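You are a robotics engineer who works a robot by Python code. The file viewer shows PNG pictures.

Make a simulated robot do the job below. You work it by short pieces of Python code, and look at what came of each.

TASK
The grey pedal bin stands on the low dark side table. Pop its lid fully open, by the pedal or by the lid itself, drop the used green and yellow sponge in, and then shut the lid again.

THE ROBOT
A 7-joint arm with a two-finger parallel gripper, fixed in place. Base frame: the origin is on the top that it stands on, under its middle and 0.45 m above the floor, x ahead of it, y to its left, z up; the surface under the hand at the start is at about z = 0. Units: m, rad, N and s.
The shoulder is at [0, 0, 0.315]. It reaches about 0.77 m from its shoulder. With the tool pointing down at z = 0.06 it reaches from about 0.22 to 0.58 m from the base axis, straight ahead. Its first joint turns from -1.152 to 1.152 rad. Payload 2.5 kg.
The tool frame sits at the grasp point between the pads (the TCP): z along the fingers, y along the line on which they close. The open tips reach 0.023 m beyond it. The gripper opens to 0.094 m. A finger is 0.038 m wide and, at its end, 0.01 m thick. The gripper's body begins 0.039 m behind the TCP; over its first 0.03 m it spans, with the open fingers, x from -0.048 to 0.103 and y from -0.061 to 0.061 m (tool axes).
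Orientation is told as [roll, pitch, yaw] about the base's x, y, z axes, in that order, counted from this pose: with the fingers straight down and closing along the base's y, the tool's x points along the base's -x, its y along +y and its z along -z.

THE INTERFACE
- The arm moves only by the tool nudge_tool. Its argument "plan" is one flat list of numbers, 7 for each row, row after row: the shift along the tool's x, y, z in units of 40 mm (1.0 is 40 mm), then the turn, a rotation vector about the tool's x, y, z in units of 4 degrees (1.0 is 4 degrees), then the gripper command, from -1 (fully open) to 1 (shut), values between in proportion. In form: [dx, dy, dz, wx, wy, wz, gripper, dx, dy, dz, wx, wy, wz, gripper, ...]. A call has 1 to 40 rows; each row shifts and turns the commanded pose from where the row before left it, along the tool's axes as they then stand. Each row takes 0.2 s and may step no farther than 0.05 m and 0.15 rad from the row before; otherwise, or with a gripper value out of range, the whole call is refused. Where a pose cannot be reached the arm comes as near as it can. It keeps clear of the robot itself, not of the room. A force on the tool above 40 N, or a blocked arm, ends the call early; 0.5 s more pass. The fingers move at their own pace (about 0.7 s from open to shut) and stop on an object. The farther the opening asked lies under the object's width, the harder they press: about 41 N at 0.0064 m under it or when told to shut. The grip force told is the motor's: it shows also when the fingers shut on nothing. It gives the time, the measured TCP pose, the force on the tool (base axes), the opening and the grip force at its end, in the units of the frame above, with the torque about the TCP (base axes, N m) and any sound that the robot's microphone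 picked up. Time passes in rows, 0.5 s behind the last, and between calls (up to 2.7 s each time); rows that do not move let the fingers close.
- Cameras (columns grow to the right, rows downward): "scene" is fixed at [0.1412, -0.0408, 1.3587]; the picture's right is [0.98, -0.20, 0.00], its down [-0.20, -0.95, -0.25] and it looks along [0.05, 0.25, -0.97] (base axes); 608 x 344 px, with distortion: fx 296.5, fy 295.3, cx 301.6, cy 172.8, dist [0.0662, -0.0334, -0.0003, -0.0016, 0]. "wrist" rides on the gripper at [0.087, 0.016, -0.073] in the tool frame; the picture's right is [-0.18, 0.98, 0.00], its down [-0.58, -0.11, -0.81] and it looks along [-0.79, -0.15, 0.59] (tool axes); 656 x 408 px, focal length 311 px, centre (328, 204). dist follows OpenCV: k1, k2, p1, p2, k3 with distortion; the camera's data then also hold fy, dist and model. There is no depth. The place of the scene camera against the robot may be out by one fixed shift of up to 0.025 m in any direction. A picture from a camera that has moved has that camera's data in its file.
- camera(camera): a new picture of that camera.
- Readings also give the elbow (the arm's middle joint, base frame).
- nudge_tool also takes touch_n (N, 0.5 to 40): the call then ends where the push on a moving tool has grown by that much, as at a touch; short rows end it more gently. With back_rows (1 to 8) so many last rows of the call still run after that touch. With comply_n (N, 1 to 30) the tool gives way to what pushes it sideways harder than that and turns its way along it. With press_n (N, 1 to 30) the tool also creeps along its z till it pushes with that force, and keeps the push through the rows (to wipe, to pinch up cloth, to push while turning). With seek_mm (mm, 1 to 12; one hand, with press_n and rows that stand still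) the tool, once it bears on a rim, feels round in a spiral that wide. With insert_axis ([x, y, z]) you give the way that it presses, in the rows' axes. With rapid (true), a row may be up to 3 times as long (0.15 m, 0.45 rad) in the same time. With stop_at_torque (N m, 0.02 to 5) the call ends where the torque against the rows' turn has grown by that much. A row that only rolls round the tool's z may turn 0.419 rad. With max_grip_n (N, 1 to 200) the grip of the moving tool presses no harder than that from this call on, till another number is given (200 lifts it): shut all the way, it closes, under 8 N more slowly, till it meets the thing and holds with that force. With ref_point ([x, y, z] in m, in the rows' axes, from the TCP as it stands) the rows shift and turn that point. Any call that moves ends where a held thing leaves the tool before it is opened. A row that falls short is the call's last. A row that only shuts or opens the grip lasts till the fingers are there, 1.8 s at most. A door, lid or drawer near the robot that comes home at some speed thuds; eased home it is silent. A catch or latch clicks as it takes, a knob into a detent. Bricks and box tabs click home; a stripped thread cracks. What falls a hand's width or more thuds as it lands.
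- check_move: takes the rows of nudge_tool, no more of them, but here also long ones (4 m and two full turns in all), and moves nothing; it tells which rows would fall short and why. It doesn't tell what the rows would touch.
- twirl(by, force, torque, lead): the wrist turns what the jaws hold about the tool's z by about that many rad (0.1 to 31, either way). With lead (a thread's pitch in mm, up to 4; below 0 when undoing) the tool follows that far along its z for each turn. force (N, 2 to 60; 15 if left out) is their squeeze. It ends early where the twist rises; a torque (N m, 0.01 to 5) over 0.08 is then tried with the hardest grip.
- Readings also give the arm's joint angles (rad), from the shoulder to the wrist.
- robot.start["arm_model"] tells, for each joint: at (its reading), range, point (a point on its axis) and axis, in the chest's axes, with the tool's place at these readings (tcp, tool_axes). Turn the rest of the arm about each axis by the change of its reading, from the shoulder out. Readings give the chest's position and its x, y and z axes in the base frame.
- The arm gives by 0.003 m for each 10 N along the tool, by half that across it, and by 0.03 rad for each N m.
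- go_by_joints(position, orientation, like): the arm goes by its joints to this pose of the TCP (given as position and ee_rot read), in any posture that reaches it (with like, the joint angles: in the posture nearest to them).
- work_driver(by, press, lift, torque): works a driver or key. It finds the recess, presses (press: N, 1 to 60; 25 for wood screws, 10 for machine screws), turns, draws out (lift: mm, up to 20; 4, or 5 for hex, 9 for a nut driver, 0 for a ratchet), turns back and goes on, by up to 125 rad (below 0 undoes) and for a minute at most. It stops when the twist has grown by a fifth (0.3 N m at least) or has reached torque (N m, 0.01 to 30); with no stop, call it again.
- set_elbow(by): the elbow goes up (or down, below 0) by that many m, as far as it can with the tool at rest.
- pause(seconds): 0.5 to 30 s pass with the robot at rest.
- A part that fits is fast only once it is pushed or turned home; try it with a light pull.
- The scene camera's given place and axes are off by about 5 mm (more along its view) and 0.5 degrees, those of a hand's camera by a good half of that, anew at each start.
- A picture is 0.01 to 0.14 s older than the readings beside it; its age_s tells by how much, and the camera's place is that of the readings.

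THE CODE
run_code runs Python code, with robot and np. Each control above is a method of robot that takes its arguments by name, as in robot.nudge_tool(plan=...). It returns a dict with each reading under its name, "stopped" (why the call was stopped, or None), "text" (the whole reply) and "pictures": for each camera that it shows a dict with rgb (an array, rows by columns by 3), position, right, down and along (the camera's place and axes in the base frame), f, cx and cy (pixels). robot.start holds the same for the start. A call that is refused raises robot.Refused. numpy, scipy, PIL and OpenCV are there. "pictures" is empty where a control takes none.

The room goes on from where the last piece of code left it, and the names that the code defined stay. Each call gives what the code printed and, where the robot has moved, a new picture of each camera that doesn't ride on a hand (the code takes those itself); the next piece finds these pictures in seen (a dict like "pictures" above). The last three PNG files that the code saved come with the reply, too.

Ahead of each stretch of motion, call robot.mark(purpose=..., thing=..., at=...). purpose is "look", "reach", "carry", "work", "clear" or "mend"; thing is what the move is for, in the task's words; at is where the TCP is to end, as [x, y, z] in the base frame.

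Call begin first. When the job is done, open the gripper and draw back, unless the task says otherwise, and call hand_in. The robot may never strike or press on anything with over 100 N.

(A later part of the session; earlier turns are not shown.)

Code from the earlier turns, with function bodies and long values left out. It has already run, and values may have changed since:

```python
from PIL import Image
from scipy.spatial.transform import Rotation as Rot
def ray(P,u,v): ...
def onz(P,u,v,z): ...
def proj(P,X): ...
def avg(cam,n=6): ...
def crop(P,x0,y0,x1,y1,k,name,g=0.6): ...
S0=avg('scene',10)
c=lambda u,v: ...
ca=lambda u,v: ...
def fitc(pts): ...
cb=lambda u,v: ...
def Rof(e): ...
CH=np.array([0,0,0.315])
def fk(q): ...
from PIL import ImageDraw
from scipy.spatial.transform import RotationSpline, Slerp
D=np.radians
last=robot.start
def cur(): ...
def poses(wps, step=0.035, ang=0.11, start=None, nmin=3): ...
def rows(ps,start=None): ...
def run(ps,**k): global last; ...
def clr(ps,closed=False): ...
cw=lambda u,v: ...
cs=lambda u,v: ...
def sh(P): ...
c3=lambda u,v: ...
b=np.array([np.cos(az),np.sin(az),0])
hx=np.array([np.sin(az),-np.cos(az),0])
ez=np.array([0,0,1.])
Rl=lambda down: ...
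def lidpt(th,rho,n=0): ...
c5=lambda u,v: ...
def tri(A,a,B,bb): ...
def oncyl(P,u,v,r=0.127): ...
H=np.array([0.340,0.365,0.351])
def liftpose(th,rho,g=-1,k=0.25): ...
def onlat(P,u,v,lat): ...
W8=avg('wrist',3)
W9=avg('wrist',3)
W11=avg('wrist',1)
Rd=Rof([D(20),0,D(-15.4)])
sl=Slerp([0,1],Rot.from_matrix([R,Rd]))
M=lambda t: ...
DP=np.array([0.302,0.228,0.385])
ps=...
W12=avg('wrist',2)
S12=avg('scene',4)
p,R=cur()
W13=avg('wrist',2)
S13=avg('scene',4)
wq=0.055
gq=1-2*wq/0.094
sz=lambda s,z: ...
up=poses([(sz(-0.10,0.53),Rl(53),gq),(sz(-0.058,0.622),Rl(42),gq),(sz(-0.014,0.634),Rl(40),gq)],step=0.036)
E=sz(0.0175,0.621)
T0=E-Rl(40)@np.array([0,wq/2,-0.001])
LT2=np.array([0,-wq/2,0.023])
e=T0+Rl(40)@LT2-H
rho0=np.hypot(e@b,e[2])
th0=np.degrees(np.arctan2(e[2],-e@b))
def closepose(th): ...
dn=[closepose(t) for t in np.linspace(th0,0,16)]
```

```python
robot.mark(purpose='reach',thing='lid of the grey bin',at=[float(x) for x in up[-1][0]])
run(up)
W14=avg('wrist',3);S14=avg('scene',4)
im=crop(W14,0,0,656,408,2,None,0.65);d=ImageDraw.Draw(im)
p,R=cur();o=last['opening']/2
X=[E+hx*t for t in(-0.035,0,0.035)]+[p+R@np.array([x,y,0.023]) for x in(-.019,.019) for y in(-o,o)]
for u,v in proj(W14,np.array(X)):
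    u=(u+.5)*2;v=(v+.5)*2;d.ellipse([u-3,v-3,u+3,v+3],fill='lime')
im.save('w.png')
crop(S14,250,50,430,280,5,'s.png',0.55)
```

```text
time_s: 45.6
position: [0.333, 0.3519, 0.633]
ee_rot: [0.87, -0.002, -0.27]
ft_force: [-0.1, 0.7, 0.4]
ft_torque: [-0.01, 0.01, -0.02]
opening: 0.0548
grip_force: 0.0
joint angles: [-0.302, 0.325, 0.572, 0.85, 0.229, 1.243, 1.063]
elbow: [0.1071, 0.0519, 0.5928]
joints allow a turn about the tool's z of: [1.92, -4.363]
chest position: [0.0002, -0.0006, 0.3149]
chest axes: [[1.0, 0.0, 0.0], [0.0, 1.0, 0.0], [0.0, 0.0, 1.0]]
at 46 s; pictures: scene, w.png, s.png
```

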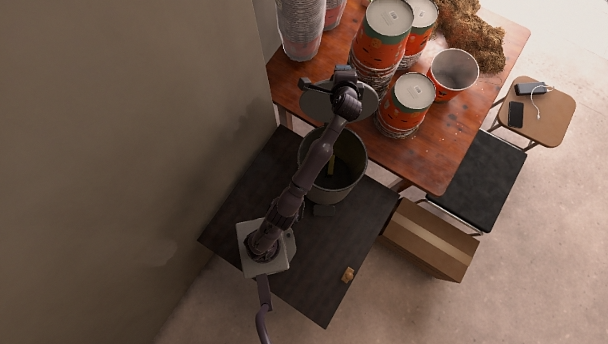

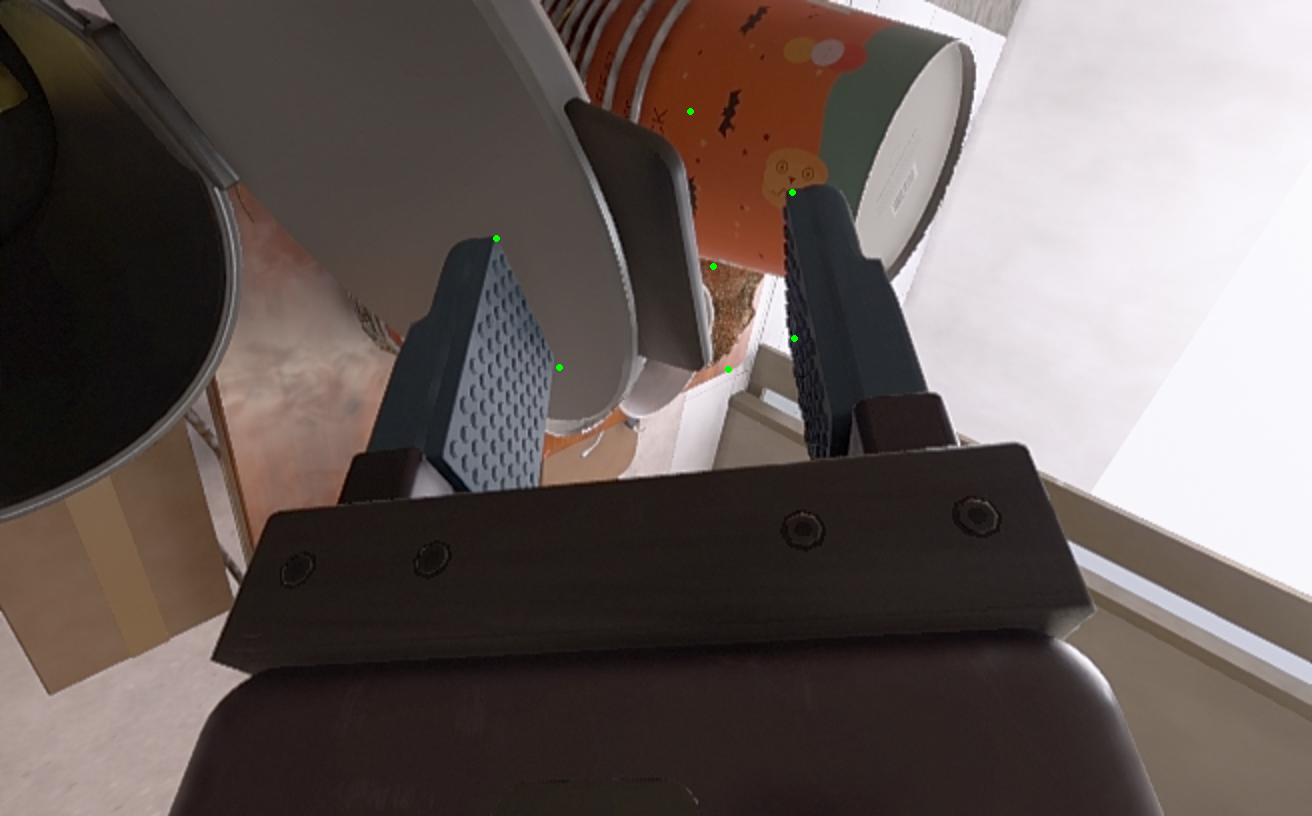

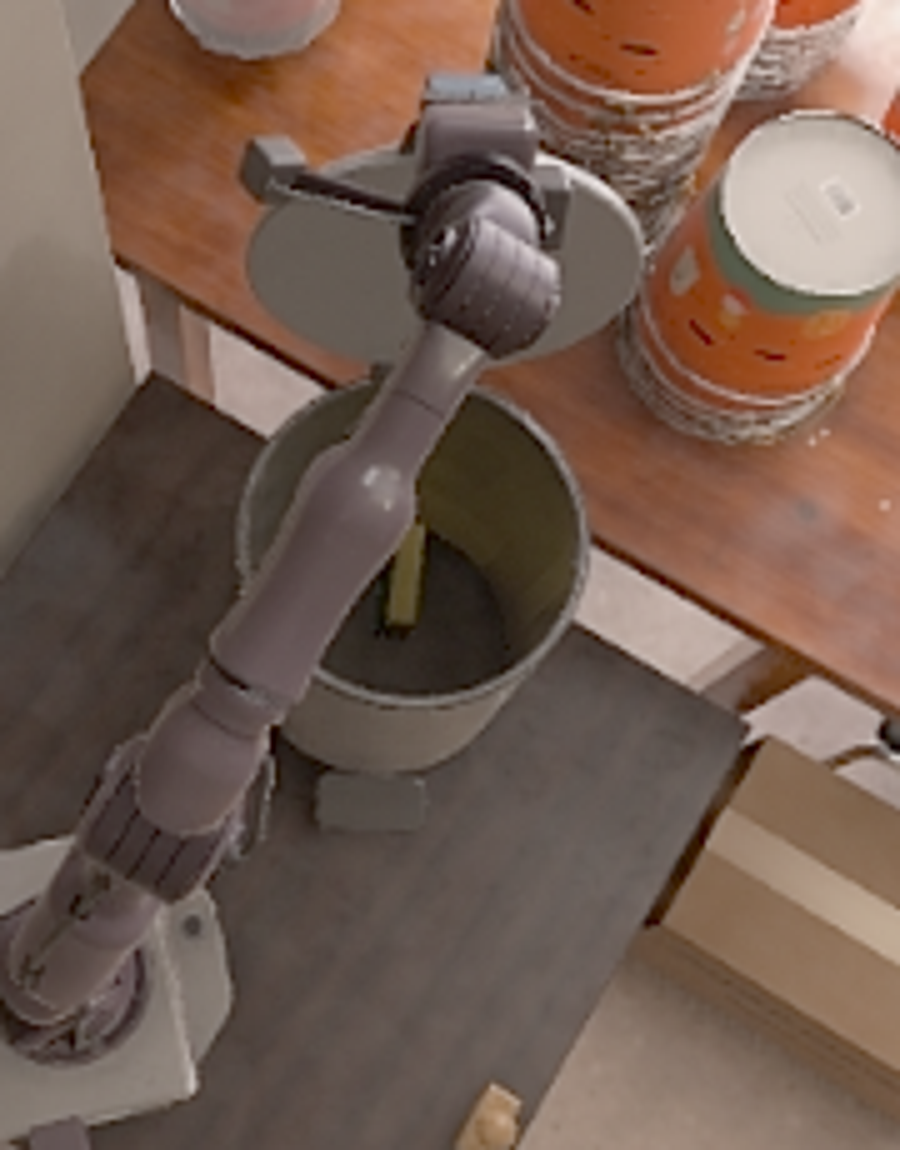

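```python
print(tri(W14,cw(703,368),W9,cw(621,288)),tri(W14,cw(703,368),W8,cw(531,413)),tri(W14,cw(565,108),W9,cw(463,49)))
E=sz(0.0175,0.617); T0=E-Rl(40)@np.array([0,wq/2,-0.001])
e=T0+Rl(40)@LT2-H
rho0=np.hypot(e@b,e[2]);th0=np.degrees(np.arctan2(e[2],-e@b));print(T0,rho0,th0)
def closepose(th):
    R=Rl(np.interp(th,[0,70,th0],[0,38,40])); rho=np.interp(th,[25,th0-8],[0.2605,rho0])
    return (lidpt(th,rho)-R@LT2,R,gq)
ps=poses([(T0,Rl(40),gq)],step=0.016)+[closepose(th0-t) for t in (1.5,4.5,9,14,20,26,32,38,43,46)]
ck=robot.check_move(plan=rows(ps))['text'];print(ck);assert ck.startswith('every')
robot.mark(purpose='work',thing='lid of the grey bin',at=[float(x) for x in ps[-1][0]])
run(ps)
W15=avg('wrist',3);S15=avg('scene',4)
crop(W15,0,0,656,408,2,'w.png',0.65)
crop(S15,250,50,430,280,5,'s.png',0.55)
```

```text
(array([0.3858, 0.3716, 0.6107]), np.float64(0.0001)) (array([0.3871, 0.3722, 0.61  ]), np.float64(0.0004)) (array([0.3118, 0.3856, 0.5934]), np.float64(0.0003))
[0.34015651 0.36556822 0.59529099] 0.20844133125998385 90.14616561349092
every row is in reach
time_s: 49.1
position: [0.2932, 0.1876, 0.5559]
ee_rot: [1.155, -0.002, -0.266]
ft_force: [-0.9, -0.2, -0.7]
ft_torque: [-0.02, 0.03, -0.01]
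opening: 0.0548
grip_force: 0.0
joint angles: [0.218, -0.26, 0.286, 1.868, 1.22, 1.257, 0.089]
elbow: [-0.0484, 0.0192, 0.6123]
joints allow a turn about the tool's z of: [2.967, -3.142]
chest position: [0.0002, -0.0006, 0.3149]
chest axes: [[1.0, 0.0, 0.0], [0.0, 1.0, 0.0], [0.0, 0.0, 1.0]]
at 49 s; pictures: scene, w.png, s.png
```

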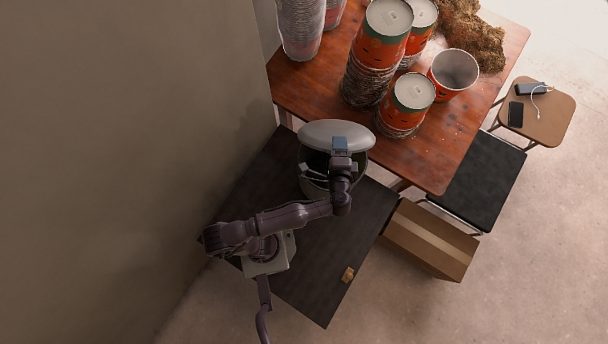

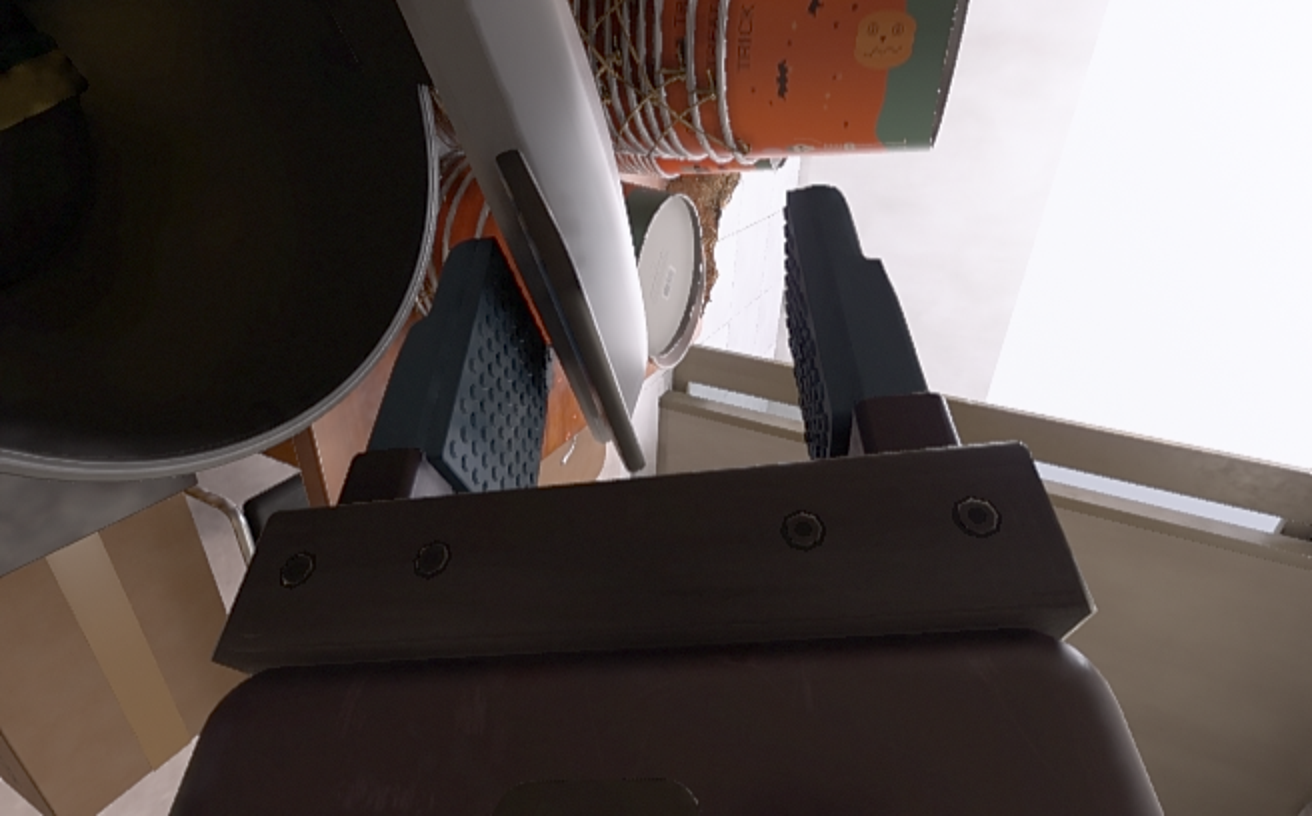

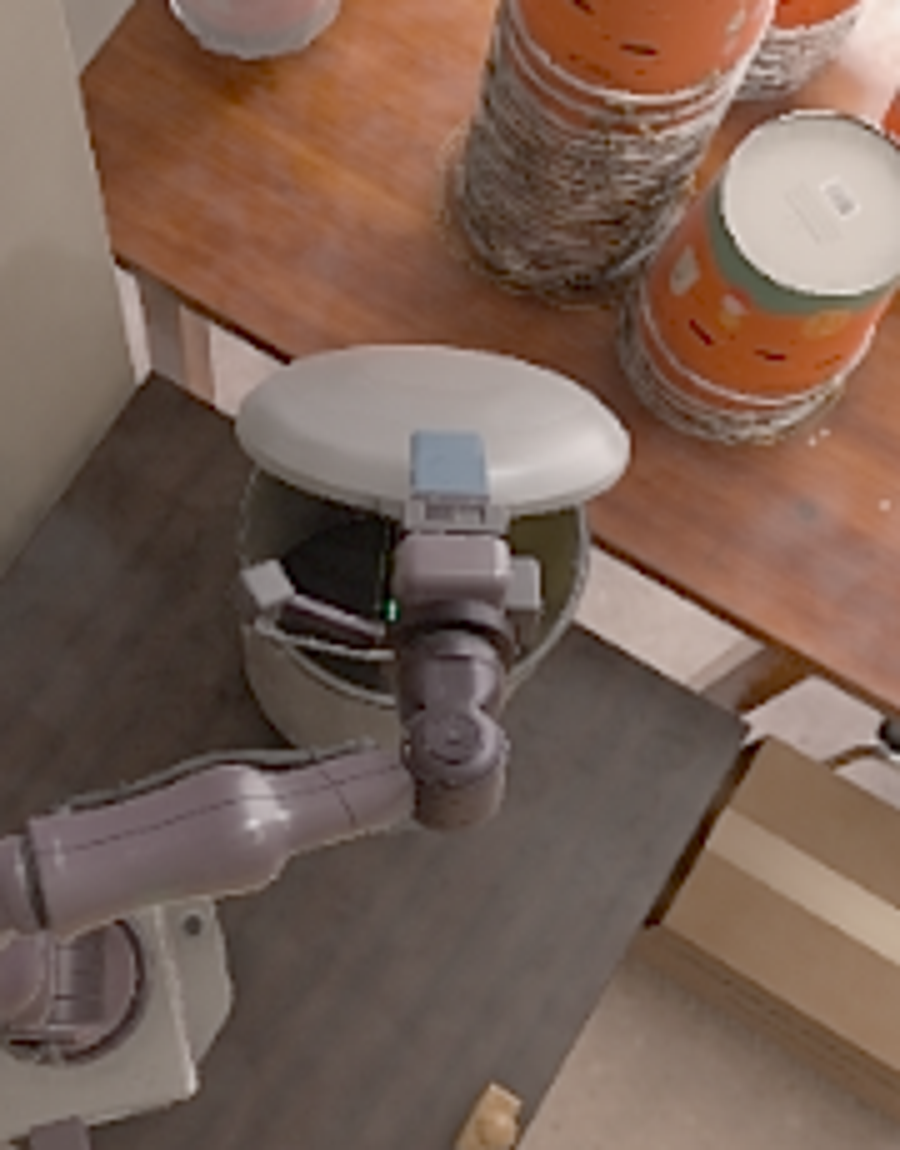

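```python
p,R=cur();e=p+R@LT2-H;r1=np.hypot(e@b,e[2]);t1=np.degrees(np.arctan2(e[2],-e@b));print(r1,t1)
def closepose(th):
    R=Rl(np.interp(th,[0,70],[0,38])); rho=np.interp(th,[20,t1],[0.2615,r1])
    return (lidpt(th,rho)-R@LT2,R,gq)
ps=[closepose(t) for t in (41.5,37,31,25,19,13.5,9,5.5,3,1.3,0,-1.2,-2.2)]
end=ps[-1][0]-0.115*b+0.025*hx+0.02*ez
back=poses([(ps[-1][0]-0.035*b,Rl(0),-1),(end,Rl(5),-1)],step=0.03,start=ps[-1][:2])
ck=robot.check_move(plan=rows(ps+back))['text'];print(ck);assert ck.startswith('every')
robot.mark(purpose='work',thing='lid of the grey bin',at=[float(x) for x in ps[-1][0]])
run(ps)
W16=avg('wrist',2);crop(W16,0,0,656,408,2,'w.png',0.65)
if last['stopped'] is None and np.linalg.norm(last['ft_force'])<4:
    back=poses([(ps[-1][0]-0.035*b,Rl(0),-1),(end,Rl(5),-1)],step=0.03)
    robot.mark(purpose='clear',thing='lid of the grey bin',at=[float(x) for x in end])
    run(back)
W17=avg('wrist',3);S17=avg('scene',8)
crop(W17,0,0,656,408,2,'w2.png',0.65)
A=crop(S0,260,60,440,300,4,None,0.6);B=crop(S17,260,60,440,300,4,None,0.6)
im=Image.new('RGB',(1440,960));im.paste(A,(0,0));im.paste(B,(720,0));im.save('s.png')
```

```text
0.24323955611389497 44.48818571320785
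every row is in reach
time_s: 52.1
position: [0.2625, 0.0903, 0.3674]
ee_rot: [1.569, 0.002, -0.274]
ft_force: [0.3, 0.4, -0.3]
ft_torque: [0.04, 0.02, 0.02]
opening: 0.055
grip_force: 0.0
joint angles: [0.283, 0.079, -0.047, 2.52, 1.522, 1.6, -1.028]
elbow: [0.0499, -0.0179, 0.6127]
joints allow a turn about the tool's z of: [4.014, -1.92]
chest position: [0.0002, -0.0006, 0.3149]
chest axes: [[1.0, 0.0, 0.0], [0.0, 1.0, 0.0], [0.0, 0.0, 1.0]]
heard: thud
time_s: 53.8
position: [0.2594, -0.0265, 0.3876]
ee_rot: [1.485, -0.003, -0.262]
ft_force: [-0.5, 0.1, -0.8]
ft_torque: [-0.02, 0.0, 0.04]
opening: 0.0941
grip_force: 0.1
joint angles: [0.496, 0.14, -0.244, 2.278, 1.169, 1.834, -0.927]
elbow: [0.0581, -0.0363, 0.6069]
joints allow a turn about the tool's z of: [3.84, -2.094]
chest position: [0.0002, -0.0006, 0.3149]
chest axes: [[1.0, 0.0, 0.0], [0.0, 1.0, 0.0], [0.0, 0.0, 1.0]]
at 54 s; pictures: scene, w.png, w2.png, s.png
```

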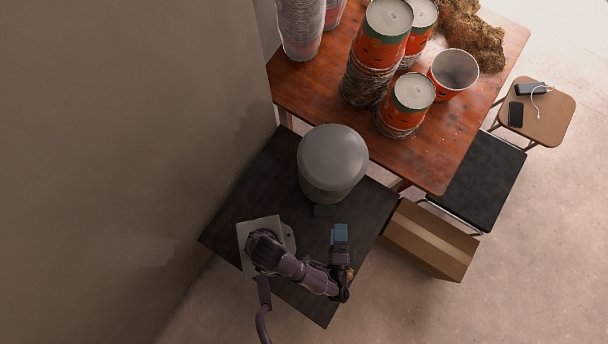

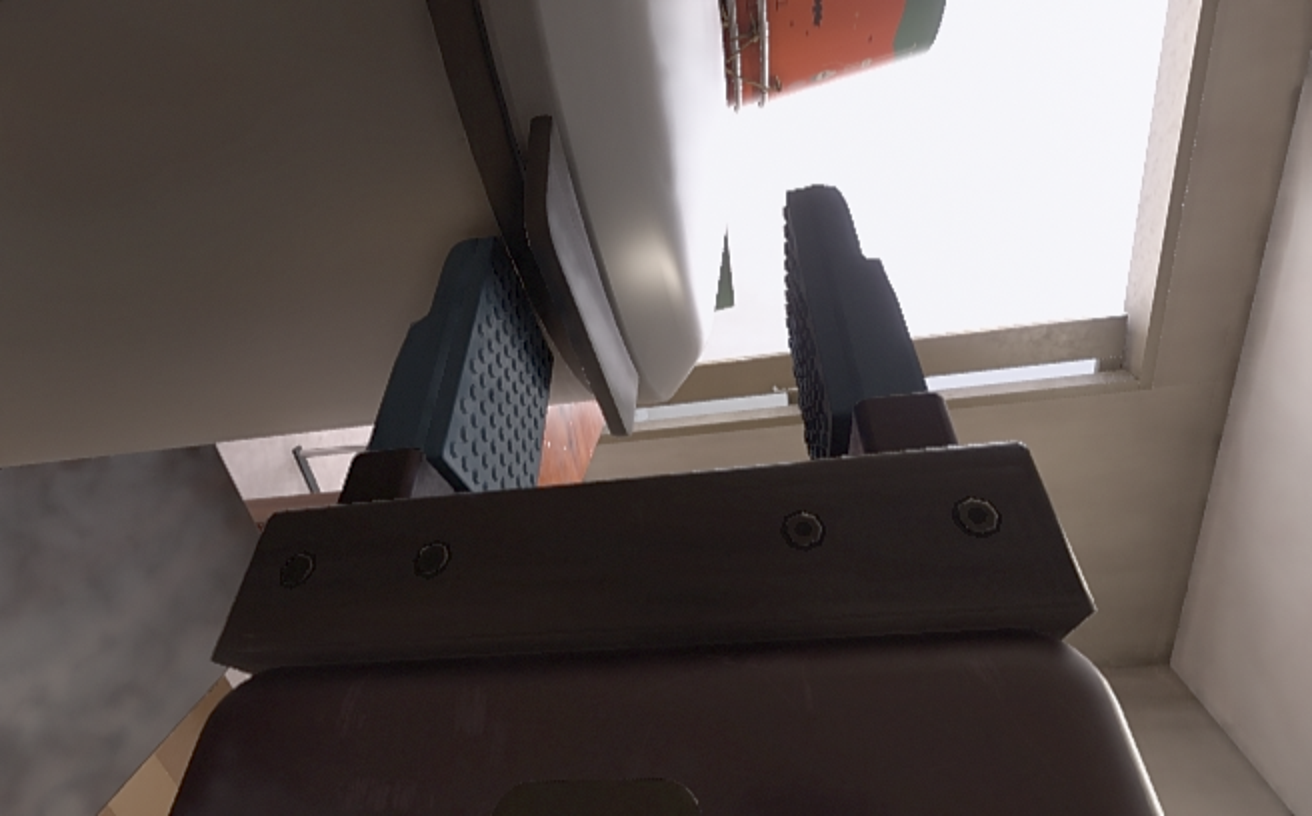

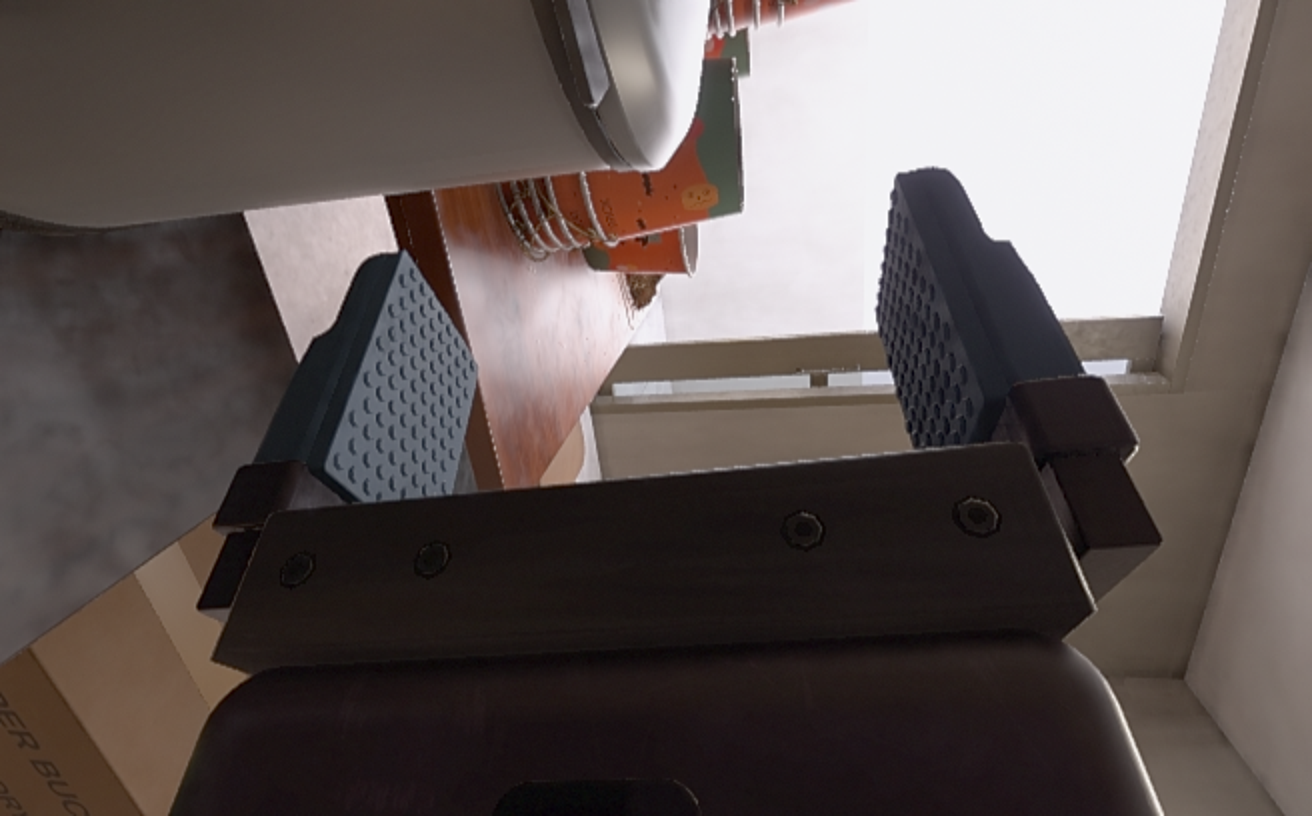

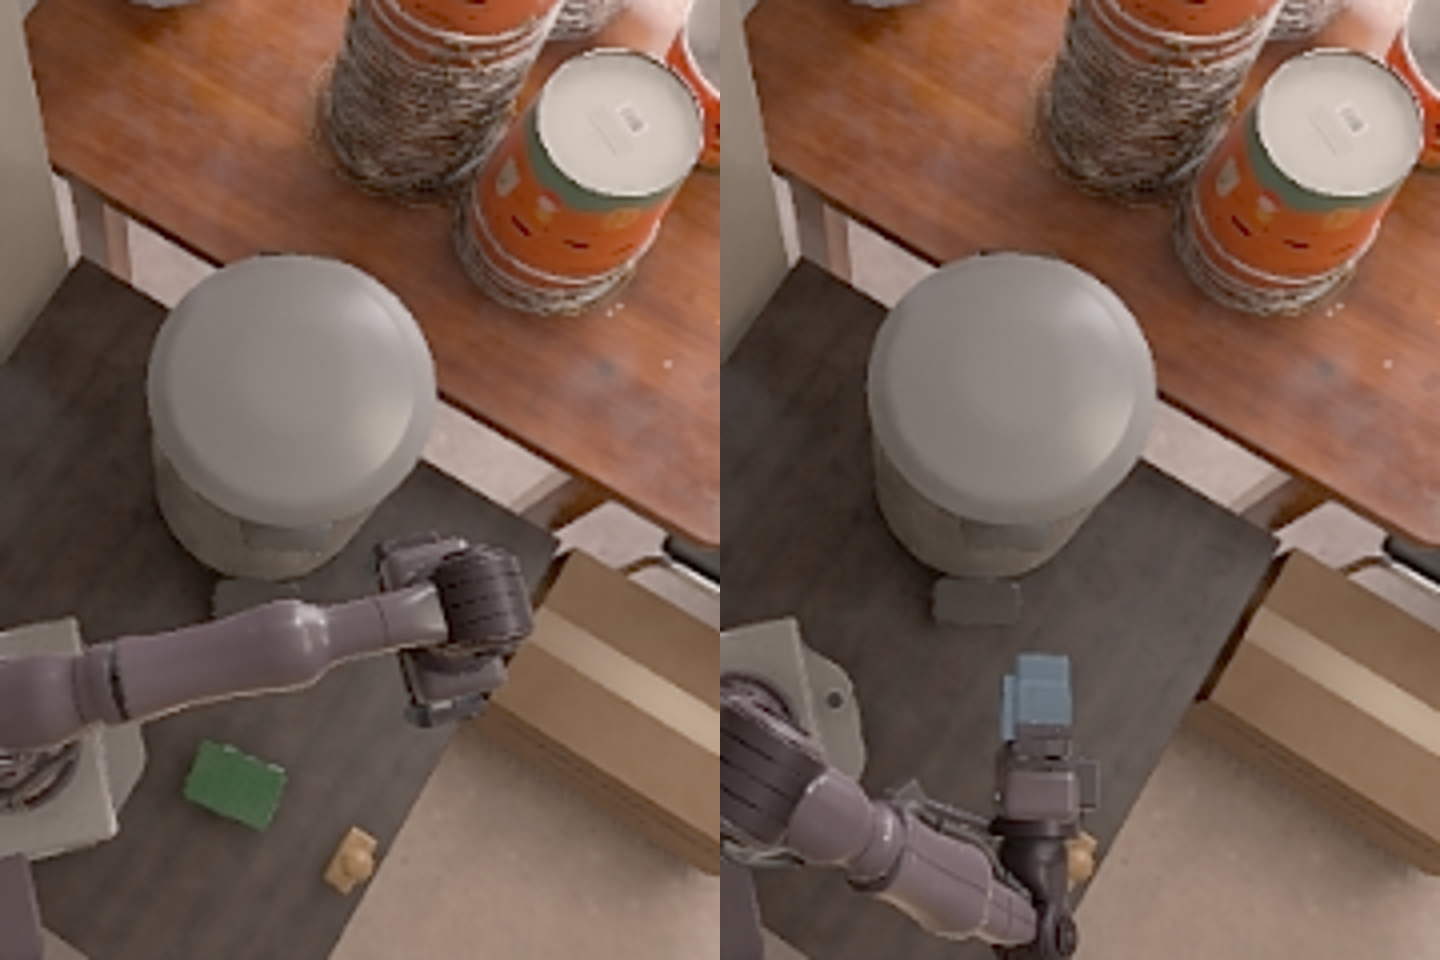

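Request:
hand_in()

```text
Handed in.
```

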